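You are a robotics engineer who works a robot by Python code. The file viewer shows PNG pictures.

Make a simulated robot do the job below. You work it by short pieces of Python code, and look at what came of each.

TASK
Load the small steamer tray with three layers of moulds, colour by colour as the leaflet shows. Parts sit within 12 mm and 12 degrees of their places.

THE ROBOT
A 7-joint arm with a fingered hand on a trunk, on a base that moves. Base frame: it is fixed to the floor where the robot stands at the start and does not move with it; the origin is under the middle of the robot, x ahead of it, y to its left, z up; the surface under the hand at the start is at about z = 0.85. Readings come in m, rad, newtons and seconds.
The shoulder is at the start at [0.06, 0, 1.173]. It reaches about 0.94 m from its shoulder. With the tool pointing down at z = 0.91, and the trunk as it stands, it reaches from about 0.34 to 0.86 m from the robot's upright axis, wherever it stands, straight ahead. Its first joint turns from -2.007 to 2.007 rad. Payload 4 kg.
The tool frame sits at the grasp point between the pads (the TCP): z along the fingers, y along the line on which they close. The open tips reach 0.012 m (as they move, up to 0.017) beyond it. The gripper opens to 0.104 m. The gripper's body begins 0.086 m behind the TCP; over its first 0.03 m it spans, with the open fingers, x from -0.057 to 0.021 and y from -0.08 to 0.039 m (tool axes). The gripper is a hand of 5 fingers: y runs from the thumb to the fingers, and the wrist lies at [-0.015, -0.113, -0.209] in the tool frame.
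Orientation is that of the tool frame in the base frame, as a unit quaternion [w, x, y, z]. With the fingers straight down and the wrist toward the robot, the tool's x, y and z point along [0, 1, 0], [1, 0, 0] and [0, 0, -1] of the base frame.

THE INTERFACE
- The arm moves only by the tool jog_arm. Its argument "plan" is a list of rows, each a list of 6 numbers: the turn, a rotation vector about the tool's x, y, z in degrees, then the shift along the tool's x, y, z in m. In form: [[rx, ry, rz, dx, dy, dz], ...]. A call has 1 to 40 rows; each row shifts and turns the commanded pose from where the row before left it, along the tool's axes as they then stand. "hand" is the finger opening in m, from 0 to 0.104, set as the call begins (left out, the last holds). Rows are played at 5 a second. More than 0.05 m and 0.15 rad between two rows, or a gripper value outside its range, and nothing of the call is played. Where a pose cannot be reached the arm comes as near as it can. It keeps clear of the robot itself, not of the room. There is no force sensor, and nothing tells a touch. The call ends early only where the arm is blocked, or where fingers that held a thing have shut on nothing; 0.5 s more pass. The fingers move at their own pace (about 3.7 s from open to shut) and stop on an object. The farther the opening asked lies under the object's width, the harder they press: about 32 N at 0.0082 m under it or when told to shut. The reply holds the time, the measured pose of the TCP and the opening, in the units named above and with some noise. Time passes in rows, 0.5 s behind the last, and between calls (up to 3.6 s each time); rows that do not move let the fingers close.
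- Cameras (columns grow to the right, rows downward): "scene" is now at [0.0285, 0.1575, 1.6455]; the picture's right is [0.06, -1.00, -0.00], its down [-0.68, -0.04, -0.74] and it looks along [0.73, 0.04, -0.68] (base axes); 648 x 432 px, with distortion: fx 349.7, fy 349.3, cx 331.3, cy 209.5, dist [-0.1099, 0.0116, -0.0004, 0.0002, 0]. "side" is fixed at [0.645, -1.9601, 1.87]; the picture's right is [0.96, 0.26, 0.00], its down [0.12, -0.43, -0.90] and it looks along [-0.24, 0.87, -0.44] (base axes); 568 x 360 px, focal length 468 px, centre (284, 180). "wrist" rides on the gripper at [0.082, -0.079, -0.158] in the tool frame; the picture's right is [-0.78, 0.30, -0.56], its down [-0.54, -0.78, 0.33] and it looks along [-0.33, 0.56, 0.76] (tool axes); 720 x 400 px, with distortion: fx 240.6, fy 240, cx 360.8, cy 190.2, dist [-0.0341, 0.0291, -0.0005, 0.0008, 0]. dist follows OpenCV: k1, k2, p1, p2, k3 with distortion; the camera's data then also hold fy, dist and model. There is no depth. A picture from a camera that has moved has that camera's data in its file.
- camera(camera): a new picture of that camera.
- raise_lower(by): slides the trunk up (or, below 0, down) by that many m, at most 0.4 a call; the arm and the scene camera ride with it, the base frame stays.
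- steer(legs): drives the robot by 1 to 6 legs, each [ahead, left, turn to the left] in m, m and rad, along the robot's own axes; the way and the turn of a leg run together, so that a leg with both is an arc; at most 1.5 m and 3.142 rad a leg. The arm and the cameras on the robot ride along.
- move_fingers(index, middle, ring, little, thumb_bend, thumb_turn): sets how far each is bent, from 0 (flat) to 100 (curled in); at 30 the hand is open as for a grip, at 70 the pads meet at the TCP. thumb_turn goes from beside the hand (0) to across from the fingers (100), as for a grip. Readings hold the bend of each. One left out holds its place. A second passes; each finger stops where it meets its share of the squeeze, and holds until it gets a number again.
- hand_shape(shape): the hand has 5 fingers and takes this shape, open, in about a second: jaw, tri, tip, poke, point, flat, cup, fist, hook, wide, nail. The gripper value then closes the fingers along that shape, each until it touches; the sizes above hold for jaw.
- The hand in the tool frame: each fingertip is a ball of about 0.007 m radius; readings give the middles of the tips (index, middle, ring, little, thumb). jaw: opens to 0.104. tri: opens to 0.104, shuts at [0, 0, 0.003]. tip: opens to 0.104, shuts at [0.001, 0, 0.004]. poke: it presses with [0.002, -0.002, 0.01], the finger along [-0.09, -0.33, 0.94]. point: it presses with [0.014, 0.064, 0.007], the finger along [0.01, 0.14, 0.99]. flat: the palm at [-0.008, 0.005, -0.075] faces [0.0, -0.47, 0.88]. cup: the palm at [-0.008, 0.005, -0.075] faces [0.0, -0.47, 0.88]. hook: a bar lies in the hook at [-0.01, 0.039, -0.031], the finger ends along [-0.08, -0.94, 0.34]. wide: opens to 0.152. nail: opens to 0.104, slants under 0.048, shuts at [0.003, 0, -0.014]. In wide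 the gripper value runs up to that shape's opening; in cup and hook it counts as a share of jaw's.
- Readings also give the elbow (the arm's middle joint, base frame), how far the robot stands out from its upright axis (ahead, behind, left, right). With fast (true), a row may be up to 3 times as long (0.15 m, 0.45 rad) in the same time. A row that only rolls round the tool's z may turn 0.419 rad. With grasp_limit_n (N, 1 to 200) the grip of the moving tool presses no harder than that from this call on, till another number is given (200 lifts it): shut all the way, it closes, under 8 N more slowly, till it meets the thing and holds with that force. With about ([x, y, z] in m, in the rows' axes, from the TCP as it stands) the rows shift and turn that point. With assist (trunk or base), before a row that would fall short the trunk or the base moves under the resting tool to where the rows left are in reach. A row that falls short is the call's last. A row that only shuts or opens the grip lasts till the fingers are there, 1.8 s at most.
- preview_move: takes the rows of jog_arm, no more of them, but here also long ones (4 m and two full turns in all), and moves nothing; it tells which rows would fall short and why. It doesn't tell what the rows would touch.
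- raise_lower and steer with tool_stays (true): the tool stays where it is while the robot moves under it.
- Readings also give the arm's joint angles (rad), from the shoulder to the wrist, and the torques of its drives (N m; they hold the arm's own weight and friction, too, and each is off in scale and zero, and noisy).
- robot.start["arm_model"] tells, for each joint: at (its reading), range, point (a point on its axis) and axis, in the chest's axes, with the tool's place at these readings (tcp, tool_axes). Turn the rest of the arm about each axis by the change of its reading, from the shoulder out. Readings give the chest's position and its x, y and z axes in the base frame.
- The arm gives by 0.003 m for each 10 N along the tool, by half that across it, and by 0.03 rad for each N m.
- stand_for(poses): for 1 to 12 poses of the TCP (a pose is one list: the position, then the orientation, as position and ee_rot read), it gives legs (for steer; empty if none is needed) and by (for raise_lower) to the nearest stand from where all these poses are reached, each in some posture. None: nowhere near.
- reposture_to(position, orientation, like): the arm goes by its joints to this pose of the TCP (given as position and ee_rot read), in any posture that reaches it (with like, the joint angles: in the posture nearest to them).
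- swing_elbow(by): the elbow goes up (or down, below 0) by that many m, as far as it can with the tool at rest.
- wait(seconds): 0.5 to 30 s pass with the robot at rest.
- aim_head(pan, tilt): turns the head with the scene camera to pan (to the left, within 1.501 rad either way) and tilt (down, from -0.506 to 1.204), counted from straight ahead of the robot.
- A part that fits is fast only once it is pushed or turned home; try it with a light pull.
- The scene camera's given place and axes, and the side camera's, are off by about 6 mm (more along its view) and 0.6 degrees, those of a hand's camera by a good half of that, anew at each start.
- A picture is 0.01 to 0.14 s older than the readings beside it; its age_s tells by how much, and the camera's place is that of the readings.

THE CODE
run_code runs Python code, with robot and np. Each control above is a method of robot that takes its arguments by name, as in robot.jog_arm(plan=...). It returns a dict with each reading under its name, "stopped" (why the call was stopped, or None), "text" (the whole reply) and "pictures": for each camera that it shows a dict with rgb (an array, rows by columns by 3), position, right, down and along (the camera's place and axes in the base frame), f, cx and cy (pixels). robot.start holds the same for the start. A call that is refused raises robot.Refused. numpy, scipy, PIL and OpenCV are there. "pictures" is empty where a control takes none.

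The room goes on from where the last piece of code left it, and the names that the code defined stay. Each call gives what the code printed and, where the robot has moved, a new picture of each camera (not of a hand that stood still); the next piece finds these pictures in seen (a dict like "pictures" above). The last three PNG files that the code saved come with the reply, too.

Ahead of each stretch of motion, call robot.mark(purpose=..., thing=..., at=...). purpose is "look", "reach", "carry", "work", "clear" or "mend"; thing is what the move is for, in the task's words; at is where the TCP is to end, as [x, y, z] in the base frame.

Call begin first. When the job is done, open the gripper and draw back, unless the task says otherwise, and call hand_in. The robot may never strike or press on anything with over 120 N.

Request:
begin()

```text
The code runs in /workdir/runs/start0.
time: 0.0
position: [0.4592, -0.1677, 1.0691]
ee_rot: [-0.001, 0.708, 0.707, 0.0]
gripper_width: 0.1033
shape: jaw
bend: [30.0, 30.0, 30.0, 30.0, 30.0, 97.0]
fingertips: [[0.0059, 0.0582, 0.0032], [-0.011, 0.0587, 0.0039], [-0.0283, 0.0588, 0.0], [-0.043, 0.057, -0.0197], [-0.0006, -0.0585, 0.0019]]
joint angles: [1.578, 0.503, 1.215, 2.077, -0.49, 0.319, -0.126]
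joint torques: [-0.71, -9.91, 3.13, -5.71, 0.07, -0.85, 0.14]
elbow: [0.059, -0.1668, 1.4811]
trunk travel left (down, up): [-0.753, 0.237]
robot x, y, heading: [-0.0022, 0.0017, 0.005]
stands out: [0.536, 0.276, 0.276, 0.276]
chest position: [0.0001, 0.0007, 1.1728]
chest axes: [[1.0, 0.0, -0.0007], [0.0, 1.0, 0.0002], [0.0007, -0.0002, 1.0]]
head pan, tilt: [0.058, 0.744]
at 0 s; pictures: scene, wrist, side
```

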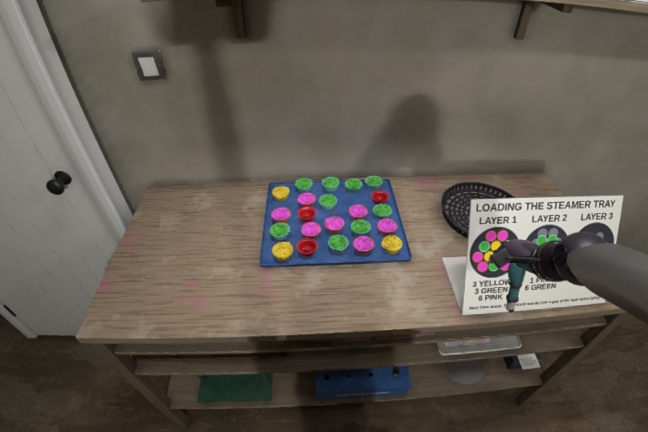

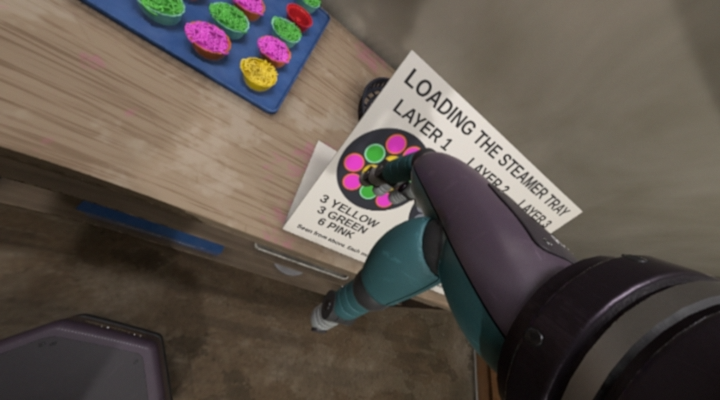

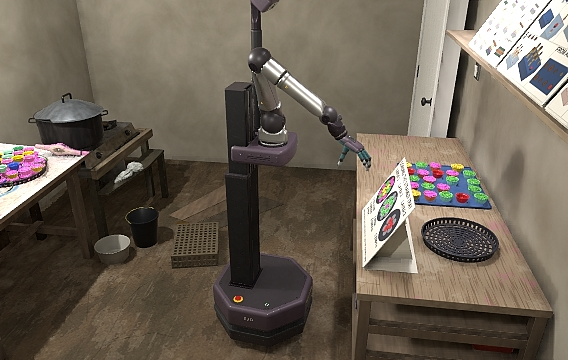

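```python
from PIL import Image
import cv2
print(robot.start.keys())
P=robot.start['pictures']
for k,v in P.items():
    print(k,{a:(b if a!='rgb' else b.shape) for a,b in v.items()})
def crop(rgb,box,s,name):
    im=Image.fromarray(rgb).crop(box); im=im.resize((im.width*s,im.height*s),Image.BICUBIC); im.save(name)
crop(P['scene']['rgb'],(420,160,648,330),5,'a.png')
crop(P['scene']['rgb'],(245,160,425,280),6,'b.png')
crop(P['side']['rgb'],(340,130,520,290),6,'c.png')
print(robot.start['arm_model'])
```

```text
dict_keys(['stopped', 'text', 'time', 'position', 'ee_rot', 'gripper_width', 'shape', 'bend', 'fingertips', 'joint angles', 'joint torques', 'elbow', 'trunk travel left (down, up)', 'robot x, y, heading', 'stands out', 'chest position', 'chest axes', 'head pan, tilt', 'pictures', 'arm_model'])
scene {'position': array([0.0285, 0.1575, 1.6455]), 'right': array([ 5.810e-02, -9.983e-01, -3.000e-04]), 'down': array([-0.6769, -0.0392, -0.7351]), 'along': array([ 0.7338,  0.0429, -0.678 ]), 'f': 349.7, 'cx': 331.3, 'cy': 209.5, 'fy': 349.3, 'dist': array([-0.1099,  0.0116, -0.0004,  0.0002,  0.    ]), 'model': 'radial', 'age_s': 0.042, 'rgb': (432, 648, 3)}
wrist {'position': array([ 0.3813, -0.086 ,  1.2278]), 'right': array([ 0.2977, -0.7753,  0.5571]), 'down': array([-0.7773, -0.5356, -0.3301]), 'along': array([ 0.5543, -0.3347, -0.762 ]), 'f': 240.6, 'cx': 360.8, 'cy': 190.2, 'fy': 240.0, 'dist': array([-0.0341,  0.0291, -0.0005,  0.0008,  0.    ]), 'model': 'radial', 'age_s': 0.027, 'rgb': (400, 720, 3)}
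side {'position': array([ 0.645 , -1.9601,  1.87  ]), 'right': array([0.9644, 0.2645, 0.    ]), 'down': array([ 0.1166, -0.4251, -0.8976]), 'along': array([-0.2374,  0.8656, -0.4408]), 'f': 467.6, 'cx': 284.0, 'cy': 180.0, 'age_s': 0.065, 'rgb': (360, 568, 3)}
{'at': [1.5783, 0.50178, 1.21527, 2.07712, -0.49096, 0.3187, -0.12566], 'range': [[-1.95477, 1.95477], [-0.31416, 2.70526], [-2.56563, 2.56563], [0.03491, 2.6529], [-2.86234, 2.86234], [-2.00713, 2.00713], [-3.00197, 3.00197]], 'point': [[0.0592, 0.0003, -0.0998], [0.0592, 0.0003, 0.0002], [0.0587, -0.0502, 0.0922], [0.0577, -0.168, 0.307], [0.1495, -0.1724, 0.2431], [0.3447, -0.1819, 0.1072], [0.3869, -0.182, 0.0513]], 'axis': [[0.0007, -0.0002, -1.0], [1.0, -0.0075, 0.0007], [-0.0042, -0.4808, 0.8768], [0.3538, 0.8194, 0.451], [0.82, -0.0398, -0.571], [0.1, 0.9922, 0.0744], [0.6022, -0.0008, -0.7983]], 'slides': [False, False, False, False, False, False, False], 'tcp': [0.4583, -0.1672, -0.102], 'tool_axes': [[0.0, 1.0, -0.0011], [1.0, 0.0, 0.0005], [0.0005, -0.0011, -1.0]]}
at 0 s; pictures: a.png, b.png, c.png
```

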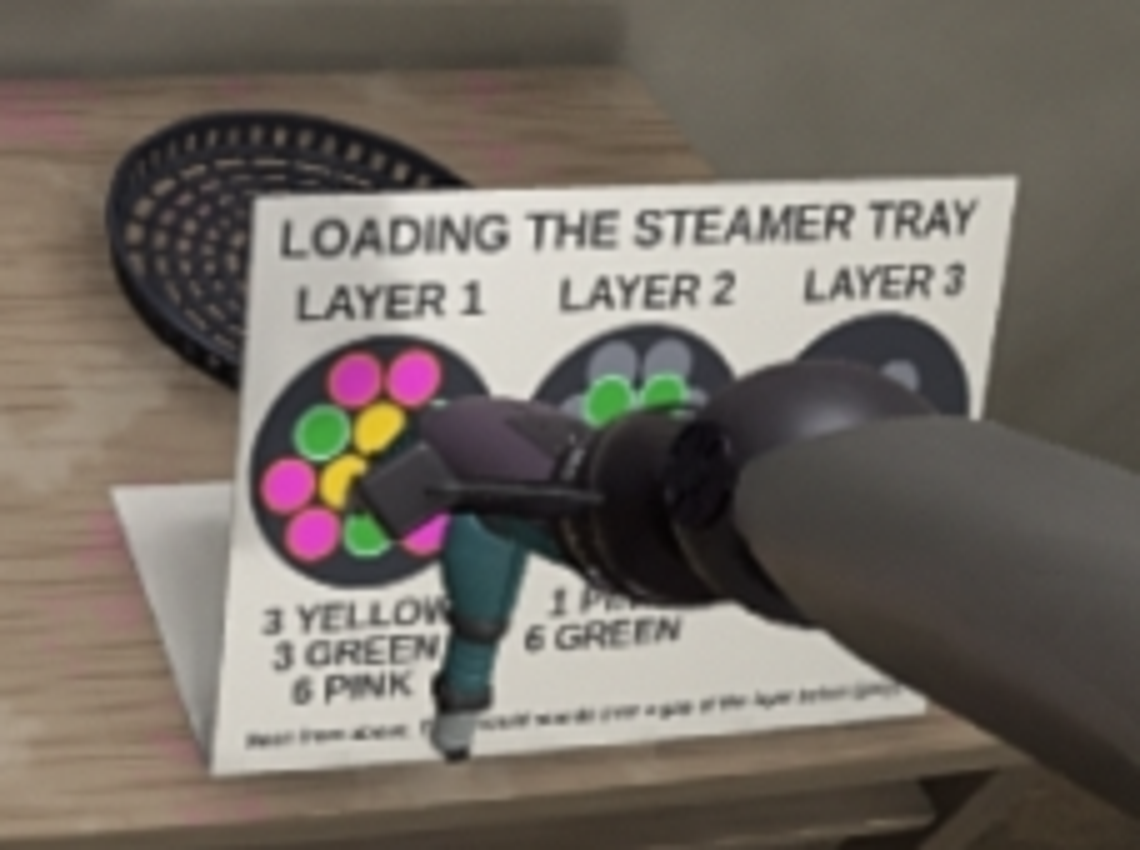

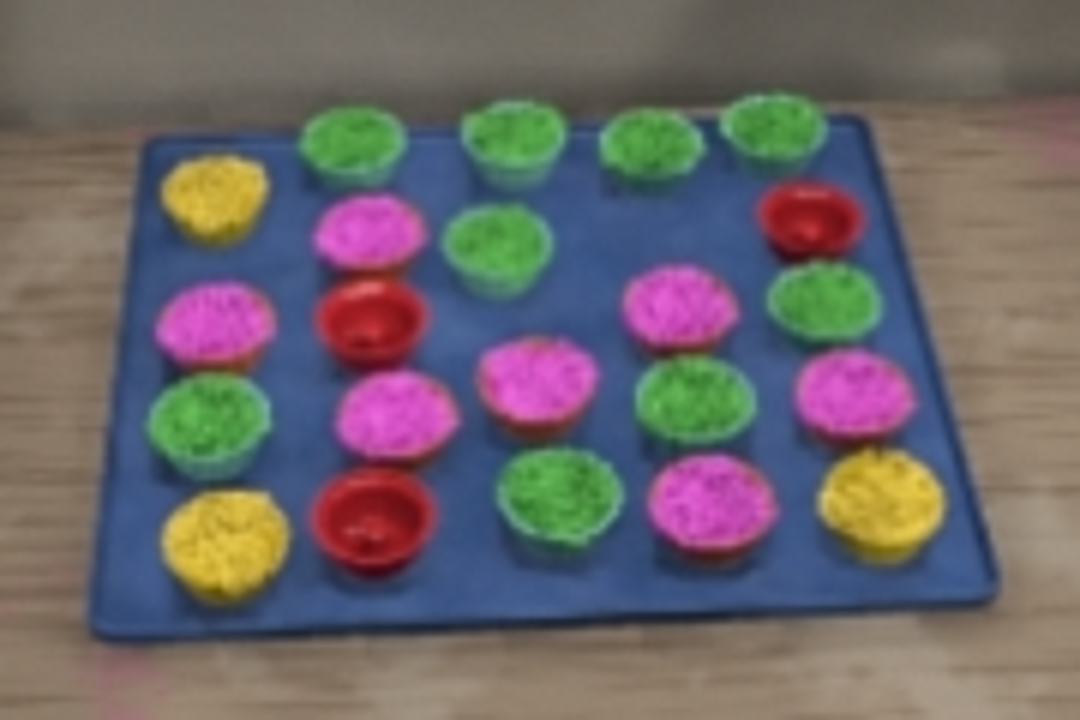

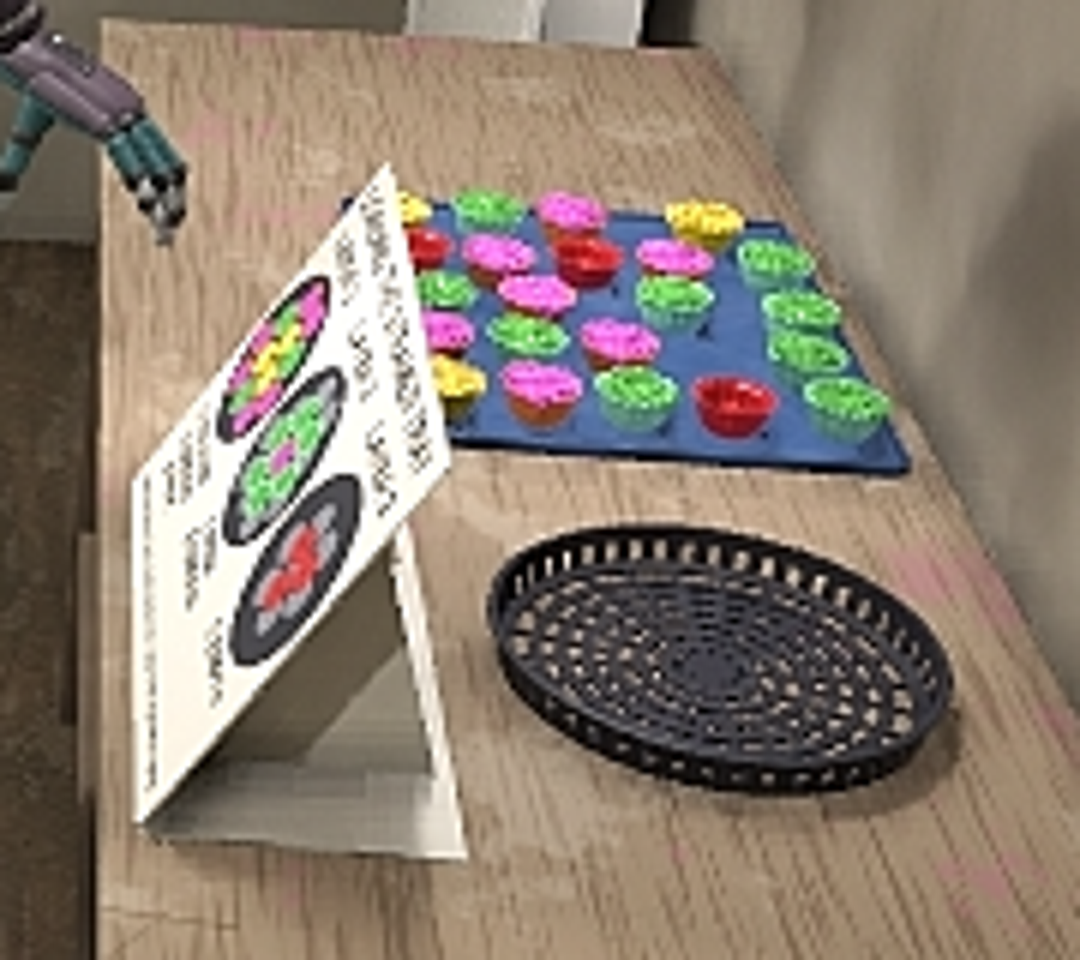

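```python
from scipy.spatial.transform import Rotation as Rot
from scipy.optimize import least_squares
np.set_printoptions(precision=4,suppress=True,linewidth=160)
def camR(c):
    R=np.array([c['right'],c['down'],c['along']],float).T
    u,s,vt=np.linalg.svd(R); return u@vt
def KD(c):
    K=np.array([[c['f'],0,c['cx']],[0,c.get('fy',c['f']),c['cy']],[0,0,1.]]); D=np.array(c.get('dist',np.zeros(5)),float); return K,D
def ray(c,uv):
    K,D=KD(c); uv=np.array(uv,float).reshape(-1,1,2)
    n=cv2.undistortPointsIter(uv,K,D,None,None,(cv2.TERM_CRITERIA_COUNT|cv2.TERM_CRITERIA_EPS,50,1e-9)).reshape(-1,2)
    d=np.c_[n,np.ones(len(n))]@camR(c).T
    return d/np.linalg.norm(d,axis=1,keepdims=True)
def onz(c,uv,z):
    d=ray(c,uv); p=np.array(c['position']); t=(z-p[2])/d[:,2]; r=p+d*t[:,None]
    return r[0] if np.ndim(uv)==1 else r
def proj(c,X):
    K,D=KD(c); X1=np.array(X,float).reshape(-1,3); q=(X1-np.array(c['position']))@camR(c)
    x=q[:,0]/q[:,2]; y=q[:,1]/q[:,2]; r2=x*x+y*y
    k=1+D[0]*r2+D[1]*r2*r2+D[4]*r2**3
    xd=x*k+2*D[2]*x*y+D[3]*(r2+2*x*x); yd=y*k+D[2]*(r2+2*y*y)+2*D[3]*x*y
    r=np.c_[K[0,0]*xd+K[0,2],K[1,1]*yd+K[1,2]]
    return r[0] if np.ndim(X)==1 else r
def tri(obs):
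    A=np.zeros((3,3));b=np.zeros(3)
    for c,uv in obs:
        d=ray(c,uv)[0];M=np.eye(3)-np.outer(d,d);A+=M;b+=M@np.array(c['position'])
    X=np.linalg.solve(A,b)
    return X,[proj(c,X)-np.array(uv) for c,uv in obs]
S,W,D_=P['scene'],P['wrist'],P['side']
a=lambda x,y:(420+x/5-.5,160+y/5-.5)
b=lambda x,y:(245+x/6-.5,160+y/6-.5)
c_=lambda x,y:(340+x/6-.5,130+y/6-.5)
print('leaf TL',tri([(S,a(255,198)),(D_,c_(388,162)),(W,(412,50))]))
print('leaf TR',tri([(S,a(1018,177)),(D_,c_(452,462)),(W,(582,211))]))
print('leaf BL',tri([(S,a(213,773)),(D_,c_(133,480)),(W,(283,229))]))
print('leaf BR',tri([(S,a(925,712)),(D_,c_(136,825))]))
print('leaf base back L',tri([(S,a(112,488)),(W,(319,140))]))
print('blue far right',tri([(S,b(866,117)),(D_,c_(908,466))]))
print('blue near right',tri([(S,b(997,597)),(W,(275,113))]))
print('red R',tri([(S,b(811,217)),(D_,c_(736,396)),(W,(300,14))]))
print('green far R',tri([(S,b(774,127)),(D_,c_(848,397))]))
print('yellow far L',tri([(S,b(215,190)),(D_,c_(705,215))]))
print('pink R',tri([(S,b(855,392)),(D_,c_(541,383)),(W,(275,48))]))
for p in [(490,610),(952,690),(680,525),(770,770)]: print(onz(D_,c_(*p),0.88))
for p in [(105,215),(250,112),(235,385)]: print(onz(S,a(*p),0.88))
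print('table',onz(S,[(78,338),(148,185),(545,173),(620,310)],0.85), onz(D_,[(357,296),(552,313)],0.85))
```

```text
leaf TL (array([ 0.655 , -0.1335,  1.1144]), [array([-0.009 ,  0.9285]), array([ 0.3455, -0.2467]), array([ 0.6618, -0.2666])])
leaf TR (array([ 0.7042, -0.5534,  1.1126]), [array([-0.898 , -0.1846]), array([-0.3108,  0.4742]), array([1.7769, 0.1546])])
leaf BL (array([ 0.5052, -0.151 ,  0.8528]), [array([0.0703, 1.2358]), array([ 0.8266, -0.3511]), array([0.4027, 0.7106])])
leaf BR (array([ 0.5532, -0.5701,  0.8526]), [array([-0.1197, -0.2296]), array([-0.1821,  0.0553])])
leaf base back L (array([ 0.6909, -0.1266,  0.861 ]), [array([-0.0009,  0.1638]), array([ 0.1397, -0.2025])])
blue far right (array([1.049 , 0.0057, 0.8613]), [array([0.1994, 0.8919]), array([ 0.5853, -0.531 ])])
blue near right (array([ 0.6846, -0.0351,  0.8561]), [array([-0.0008, -0.1264]), array([-0.1087,  0.1696])])
red R (array([0.9293, 0.0477, 0.8823]), [array([-0.1381,  0.6403]), array([ 0.6186, -0.8107]), array([0.253, 1.611])])
green far R (array([1.0093, 0.0648, 0.8822]), [array([0.18  , 0.8042]), array([ 0.492 , -0.4574])])
yellow far L (array([0.9254, 0.3819, 0.8853]), [array([0.3624, 1.5211]), array([ 0.7502, -0.7666])])
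pink R (array([0.7893, 0.031 , 0.8828]), [array([-0.0609,  1.1257]), array([ 0.8819, -0.9031]), array([0.4085, 1.6472])])
[ 0.752  -0.3132  0.88  ]
[ 1.0314 -0.3327  0.88  ]
[ 0.8771 -0.1661  0.88  ]
[ 0.9153 -0.4524  0.88  ]
[ 0.9124 -0.1558  0.88  ]
[ 1.0321 -0.2823  0.88  ]
[ 0.7601 -0.2096  0.88  ]
table [[ 0.3702  0.8228  0.85  ]
 [ 0.9852  0.9042  0.85  ]
 [ 1.1523 -0.6283  0.85  ]
 [ 0.5277 -0.6077  0.85  ]] [[ 0.5559 -0.728   0.85  ]
 [ 1.1556 -0.6467  0.85  ]]
at 0 s; pictures: none, as the robot has not moved
```

```python
TL=np.array([0.655,-0.1335,1.1144]);TR=np.array([0.7042,-0.5534,1.1126]);BL=np.array([0.5052,-0.151,0.8528]);BR=np.array([0.5532,-0.5701,0.8526])
def rect(c,O,U,V,w,h,rgb=None):
    uu,vv=np.meshgrid((np.arange(w)+.5)/w,(np.arange(h)+.5)/h)
    X=O+uu[...,None]*U+vv[...,None]*V
    p=proj(c,X.reshape(-1,3)).reshape(h,w,2).astype(np.float32)
    return cv2.remap(c['rgb'] if rgb is None else rgb,p[...,0],p[...,1],cv2.INTER_CUBIC)
def avgpic(cam,n=6):
    L=[robot.camera(camera=cam)['pictures'][cam] for i in range(n)]
    c=dict(L[-1]); c['rgb']=np.mean([l['rgb'].astype(float) for l in L],0).round().astype(np.uint8)
    for k in ['position','right','down','along']: c[k]=np.mean([l[k] for l in L],0)
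    return c
for n,c in (('a',S),('b',W),('c',D_)):
    Image.fromarray(rect(c,TL,TR-TL,BL-TL,1266,906)).save(n+'.png')
print(np.linalg.norm(TR-TL),np.linalg.norm(BL-TL))
```

```text
0.42277640662648147 0.30196166975296723
at 0 s; pictures: a.png, b.png, c.png
```

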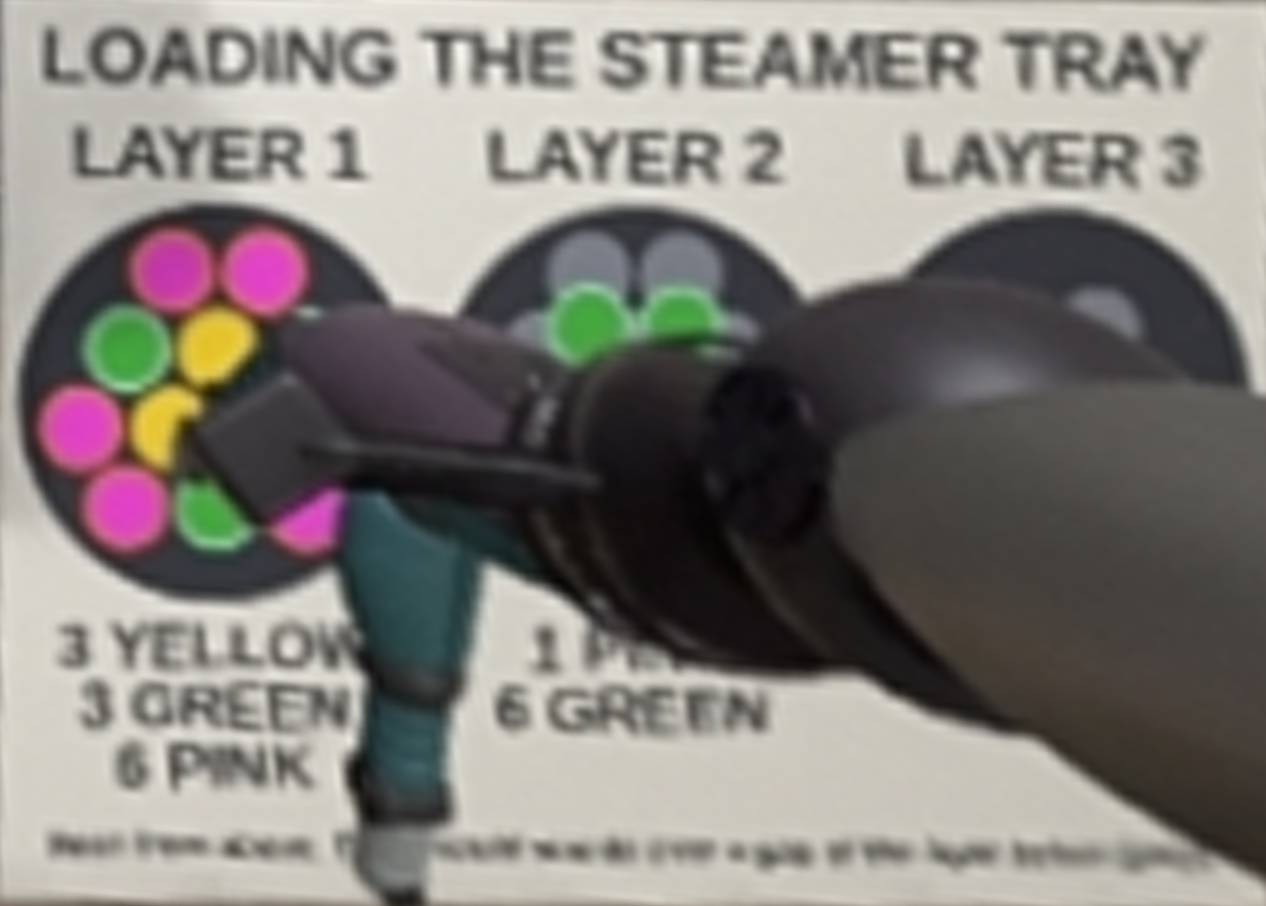

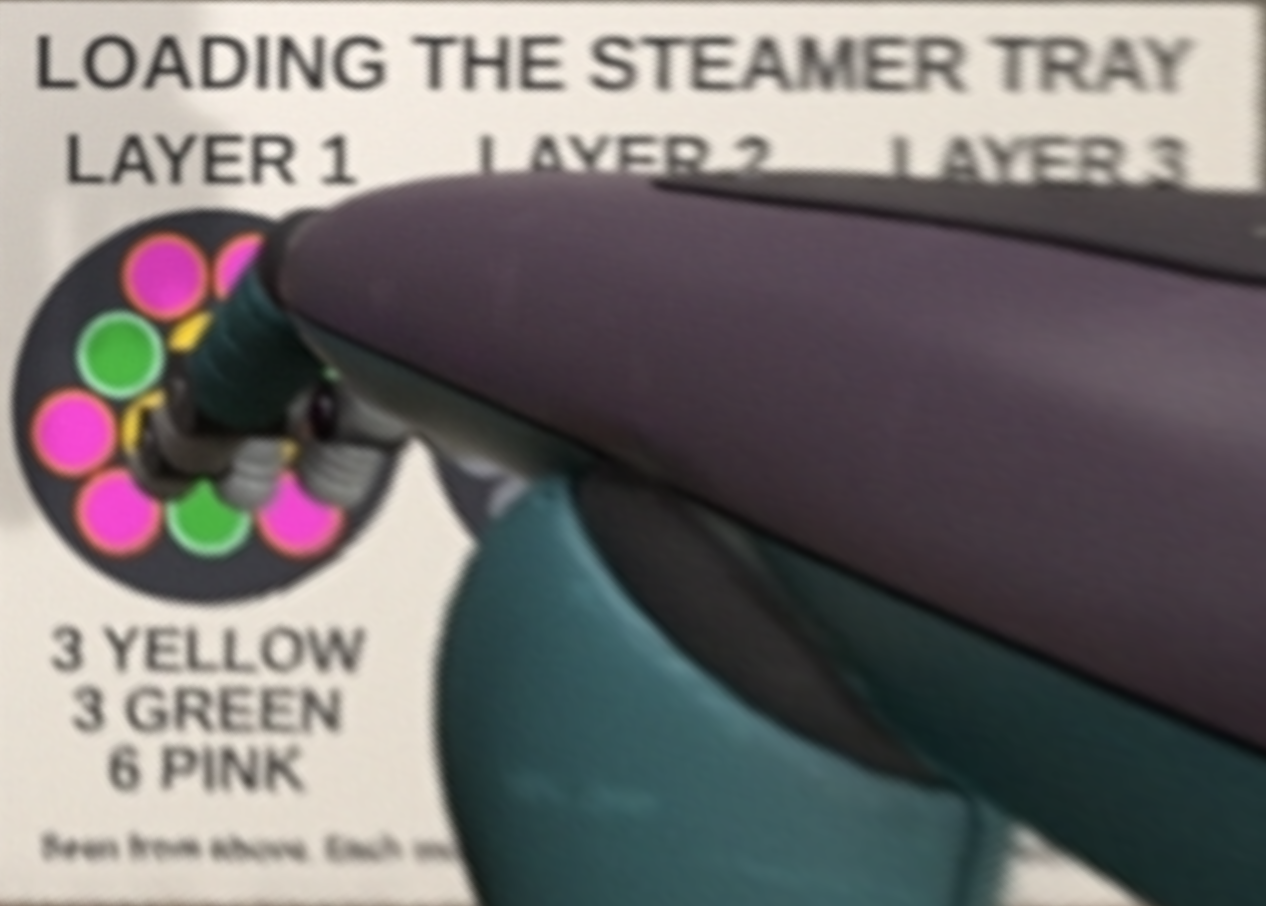

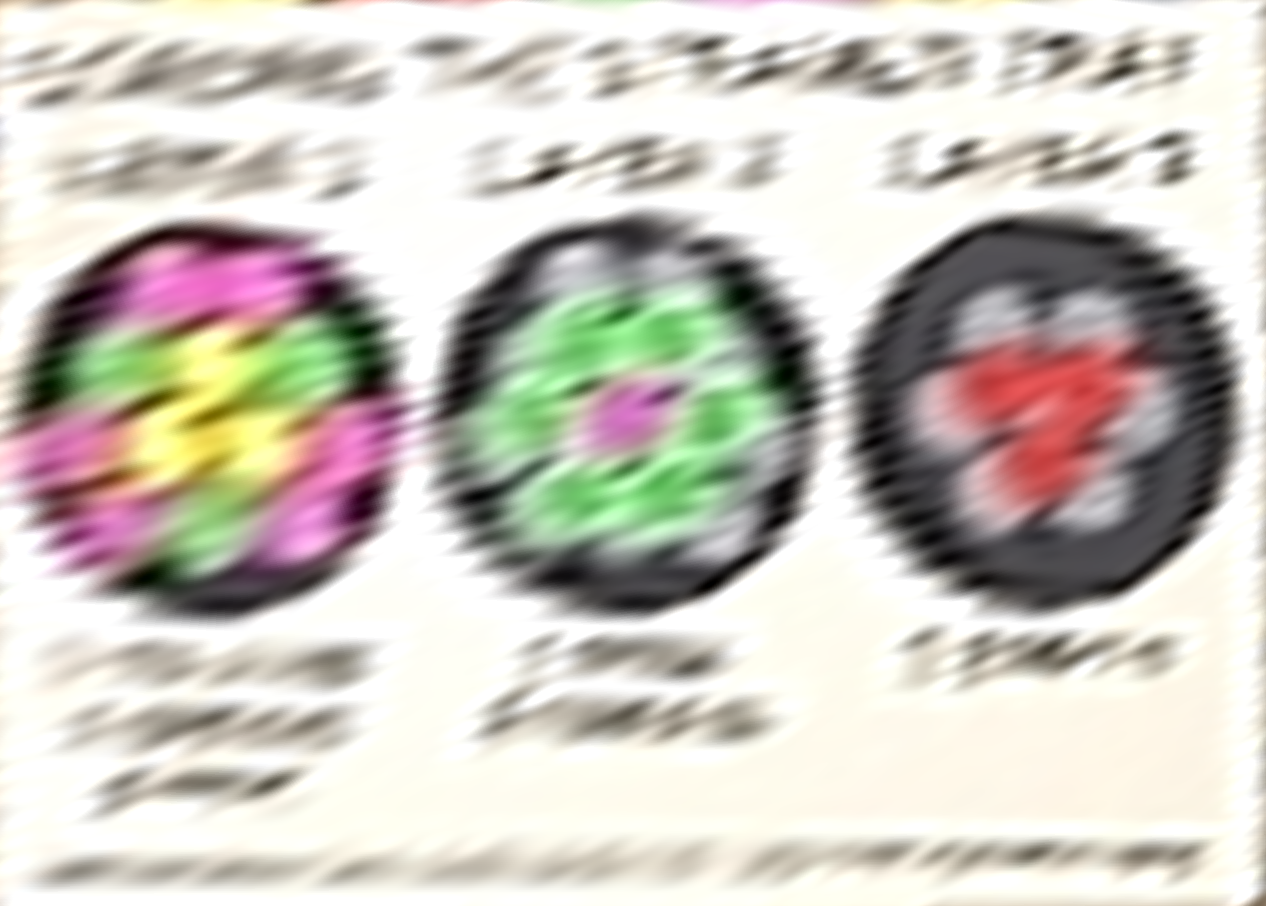

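```python
S0=avgpic('scene',8);D0=avgpic('side',4);W0=avgpic('wrist',6)
def top(c,x0,x1,y0,y1,z,ppm=2000,grid=0.05,name=None,circles=(),pts=()):
    w=int(round((y1-y0)*ppm));h=int(round((x1-x0)*ppm))
    im=np.ascontiguousarray(rect(c,np.array([x1,y1,z]),np.array([0,y0-y1,0]),np.array([x0-x1,0,0]),w,h))
    if grid:
        for x in np.arange(np.ceil(x0/grid)*grid,x1,grid):
            v=int(round((x1-x)*ppm)); cv2.putText(im,'%.2f'%x,(2,v-2),0,.45,(255,255,255),1)
            for y in np.arange(np.ceil(y0/grid)*grid,y1,grid):
                cv2.drawMarker(im,(int(round((y1-y)*ppm)),v),(255,255,255),0,7,1)
        for y in np.arange(np.ceil(y0/grid)*grid,y1,grid):
            cv2.putText(im,'%.2f'%y,(int((y1-y)*ppm)-15,12),0,.45,(255,255,255),1)
    for (x,y,r) in circles: cv2.circle(im,(int(round(((y1-y)*ppm-.5)*16)),int(round(((x1-x)*ppm-.5)*16))),int(r*ppm*16),(0,255,255),1,cv2.LINE_AA,4)
    if name: Image.fromarray(im).save(name)
    return im
top(S0,0.6,1.1,-0.08,0.46,0.883,name='a.png');top(D0,0.7,1.1,-0.52,0.12,0.883,name='b.png')
crop(W0['rgb'],(120,0,340,120),6,'c.png')
```

```text
at 0 s; pictures: a.png, b.png, c.png
```

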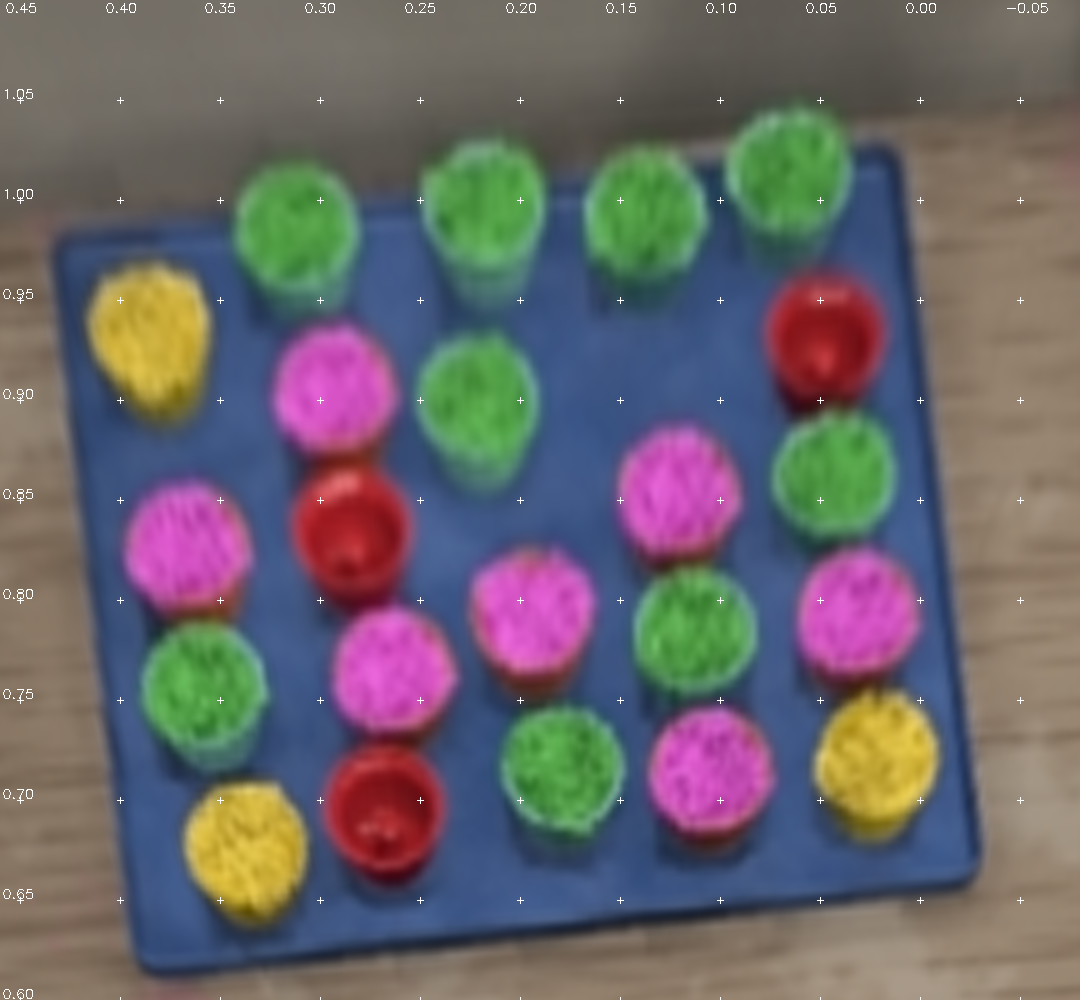

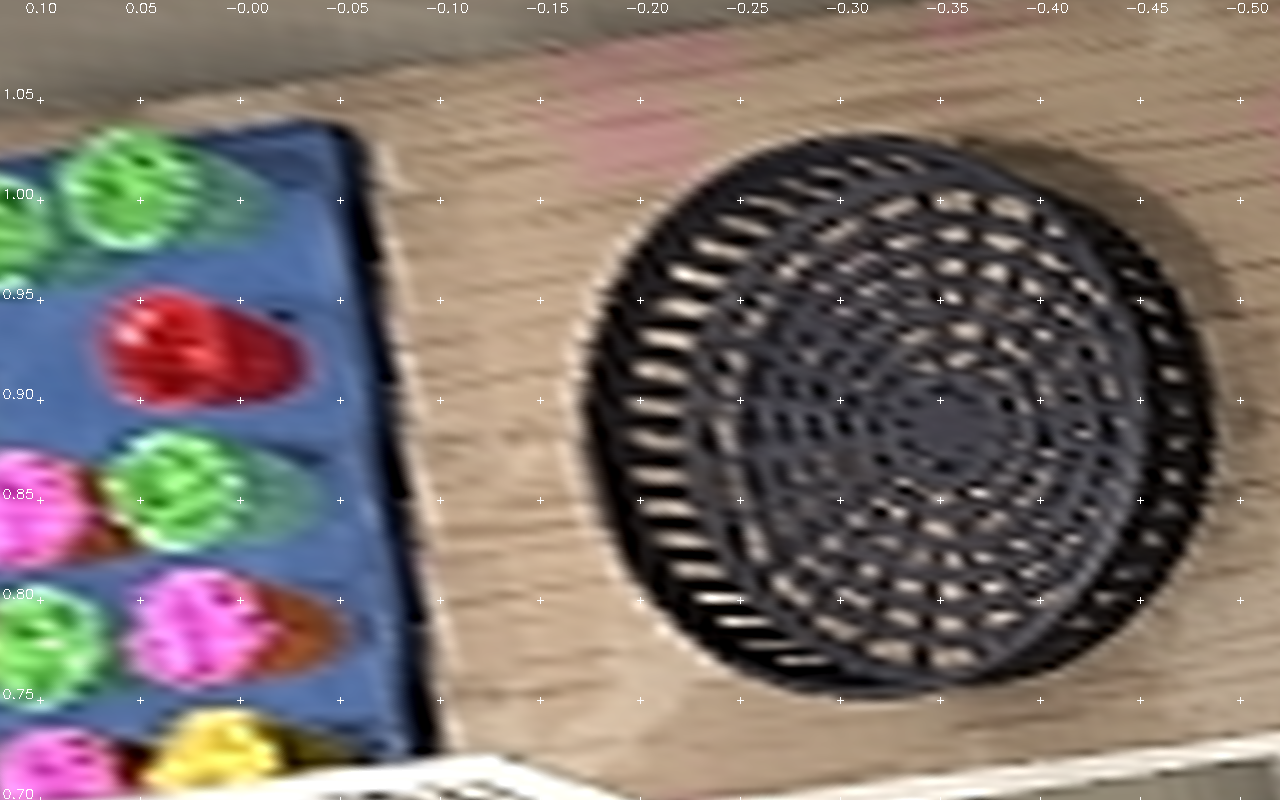

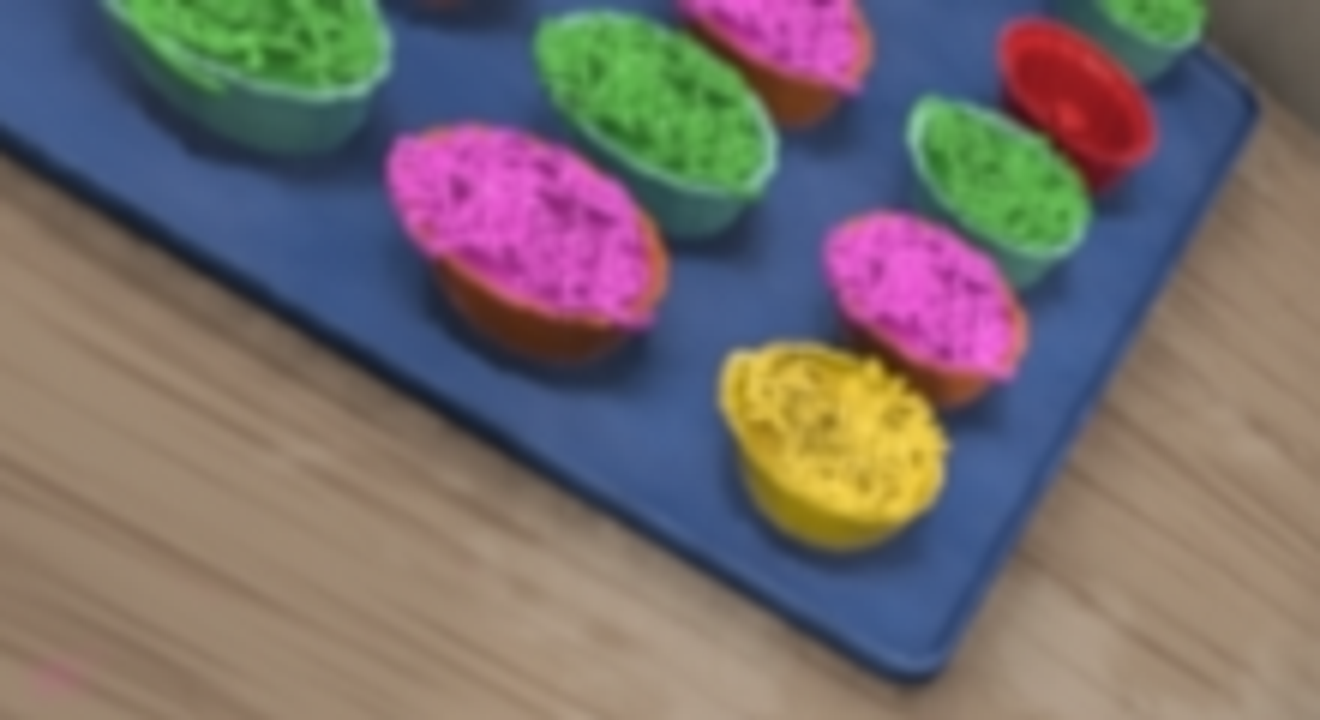

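```python
def gam(rgb,g=0.6): return (255*(rgb/255.)**g).astype(np.uint8)
crop(gam(S0['rgb']),(60,290,648,432),3,'a.png')
crop(gam(D0['rgb']),(190,0,568,360),3,'b.png')
crop(gam(W0['rgb']),(0,100,520,400),3,'c.png')
```

```text
at 0 s; pictures: a.png, b.png, c.png
```

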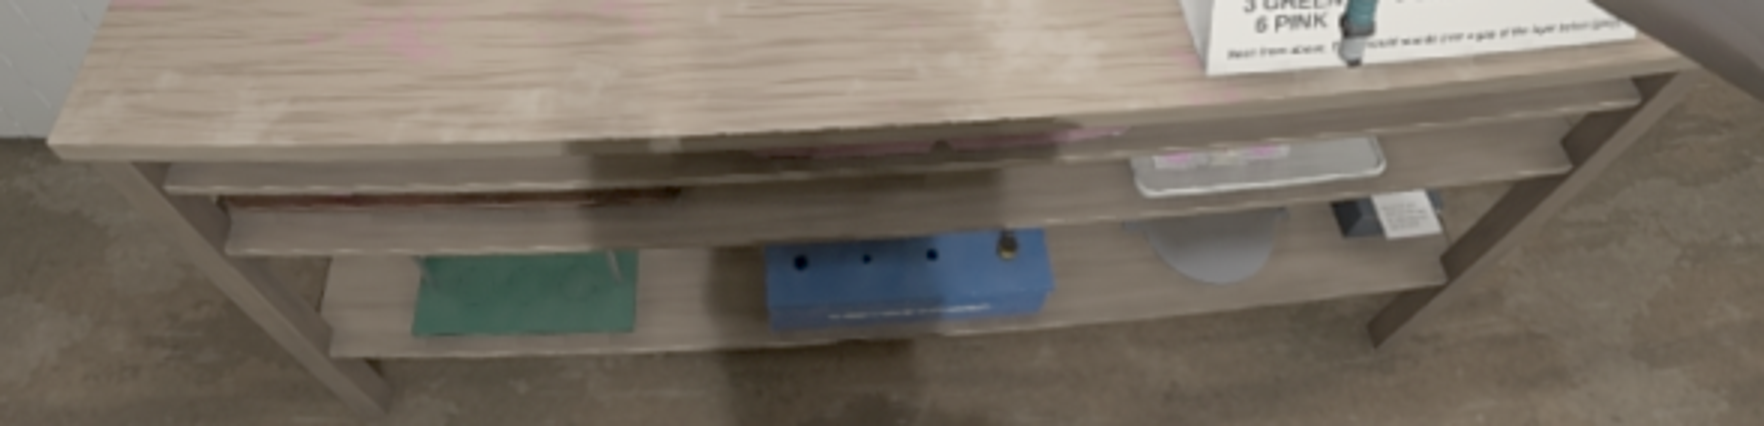

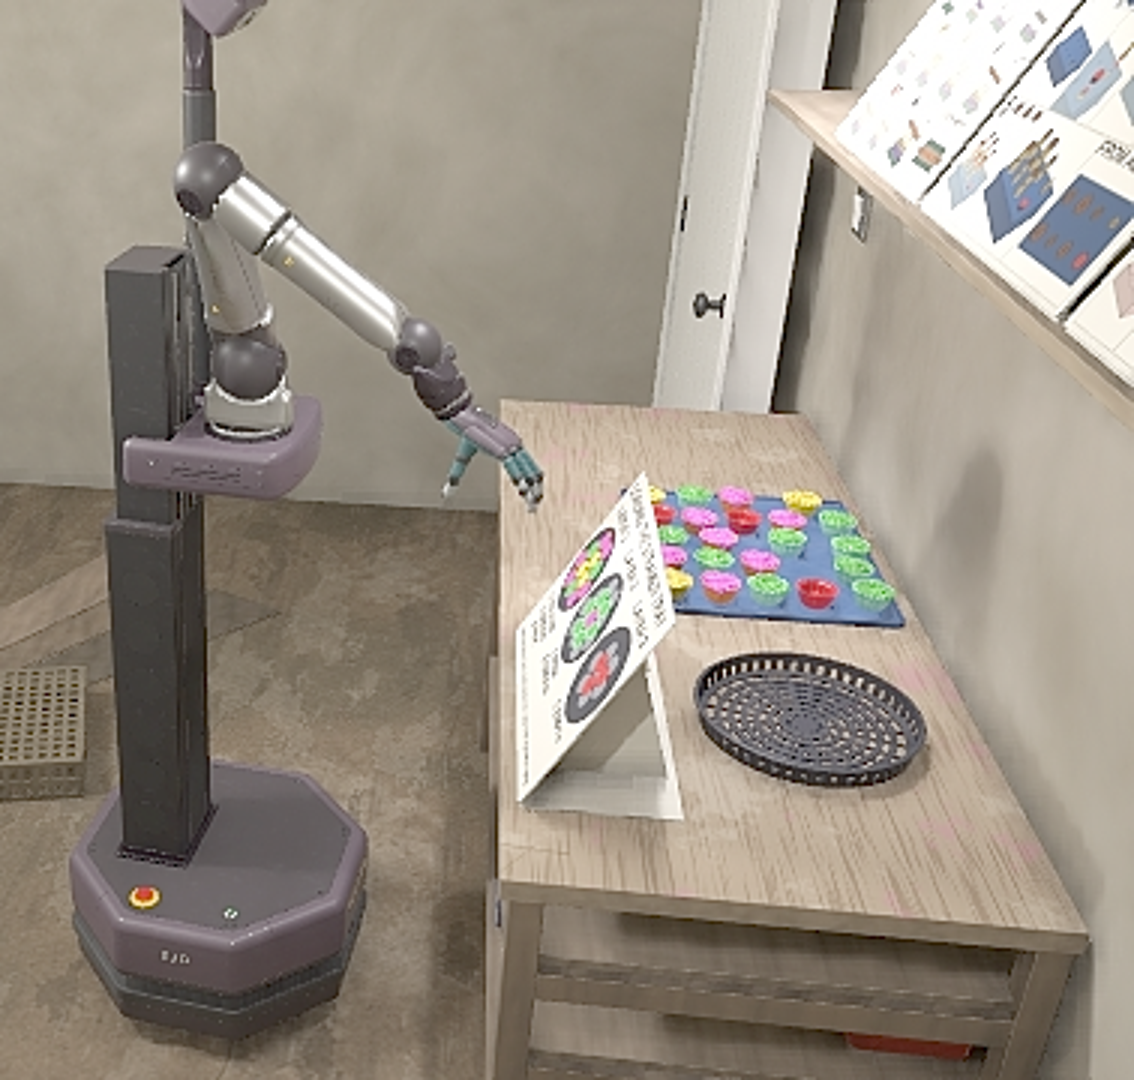

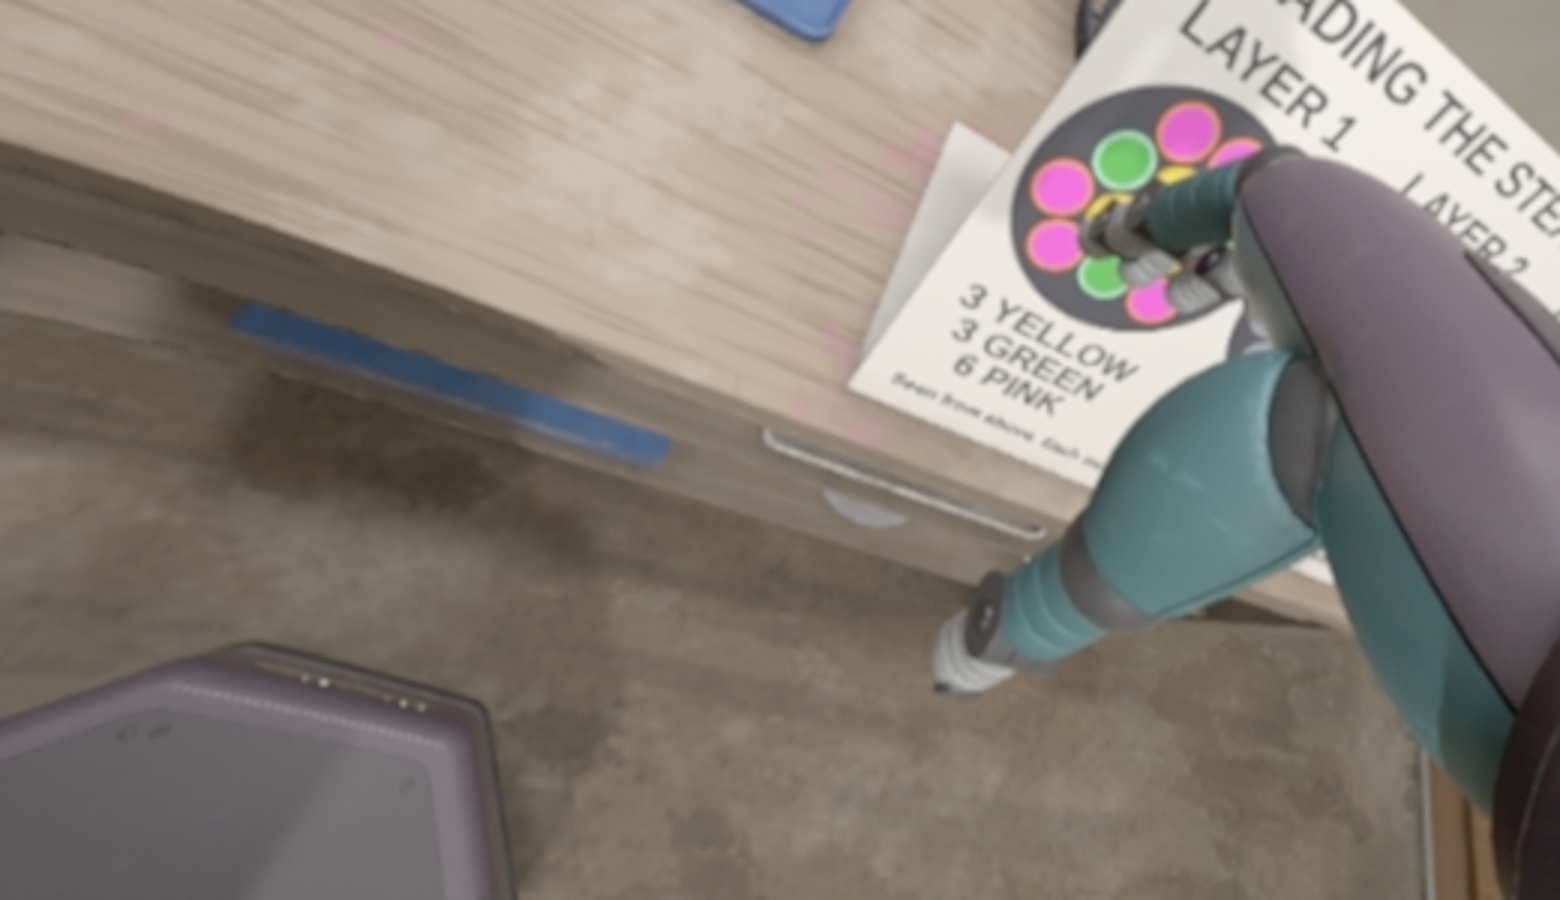

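```python
robot.mark(purpose="reach",thing="yellow mould",at=[0.93,0.385,0.885])
r=robot.hand_shape(shape="tip"); print(r['text'])
print(robot.preview_move(plan=[[0,0,30,0.1,0,0]]))
d=robot.camera(camera='side')['pictures']['side']; crop(d['rgb'],(315,100,385,180),10,'a.png')
```

```text
time: 0.9
position: [0.4589, -0.168, 1.0686]
ee_rot: [-0.001, 0.708, 0.707, 0.0]
gripper_width: 0.103
shape: tip
bend: [31.0, 90.0, 92.0, 92.0, 30.0, 97.0]
fingertips: [[-0.0001, 0.058, 0.0027], [-0.0091, -0.0029, -0.0414], [-0.0246, -0.0074, -0.0512], [-0.0373, -0.0088, -0.0559], [-0.0006, -0.0585, 0.0019]]
joint angles: [1.578, 0.503, 1.215, 2.077, -0.492, 0.318, -0.126]
joint torques: [-0.88, -10.05, 2.86, -5.49, 0.01, -0.86, 0.14]
elbow: [0.059, -0.1684, 1.4814]
trunk travel left (down, up): [-0.753, 0.237]
robot x, y, heading: [-0.0022, 0.0017, 0.005]
stands out: [0.526, 0.276, 0.276, 0.276]
chest position: [0.0001, 0.0007, 1.1728]
chest axes: [[1.0, 0.0, -0.0007], [0.0, 1.0, 0.0002], [0.0007, -0.0002, 1.0]]
head pan, tilt: [0.058, 0.744]
{'stopped': None, 'text': 'every row is in reach\nfingertips at the last pose, as now bent (base frame): [[0.51, -0.096, 1.067], [0.452, -0.074, 1.112], [0.44, -0.085, 1.121], [0.433, -0.095, 1.125], [0.408, -0.038, 1.068]]', 'every row is in reach': '', 'fingertips at the last pose, as now bent (base frame)': [[0.51, -0.096, 1.067], [0.452, -0.074, 1.112], [0.44, -0.085, 1.121], [0.433, -0.095, 1.125], [0.408, -0.038, 1.068]], 'pictures': {}}
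at 1 s; pictures: scene, wrist, side, a.png
```

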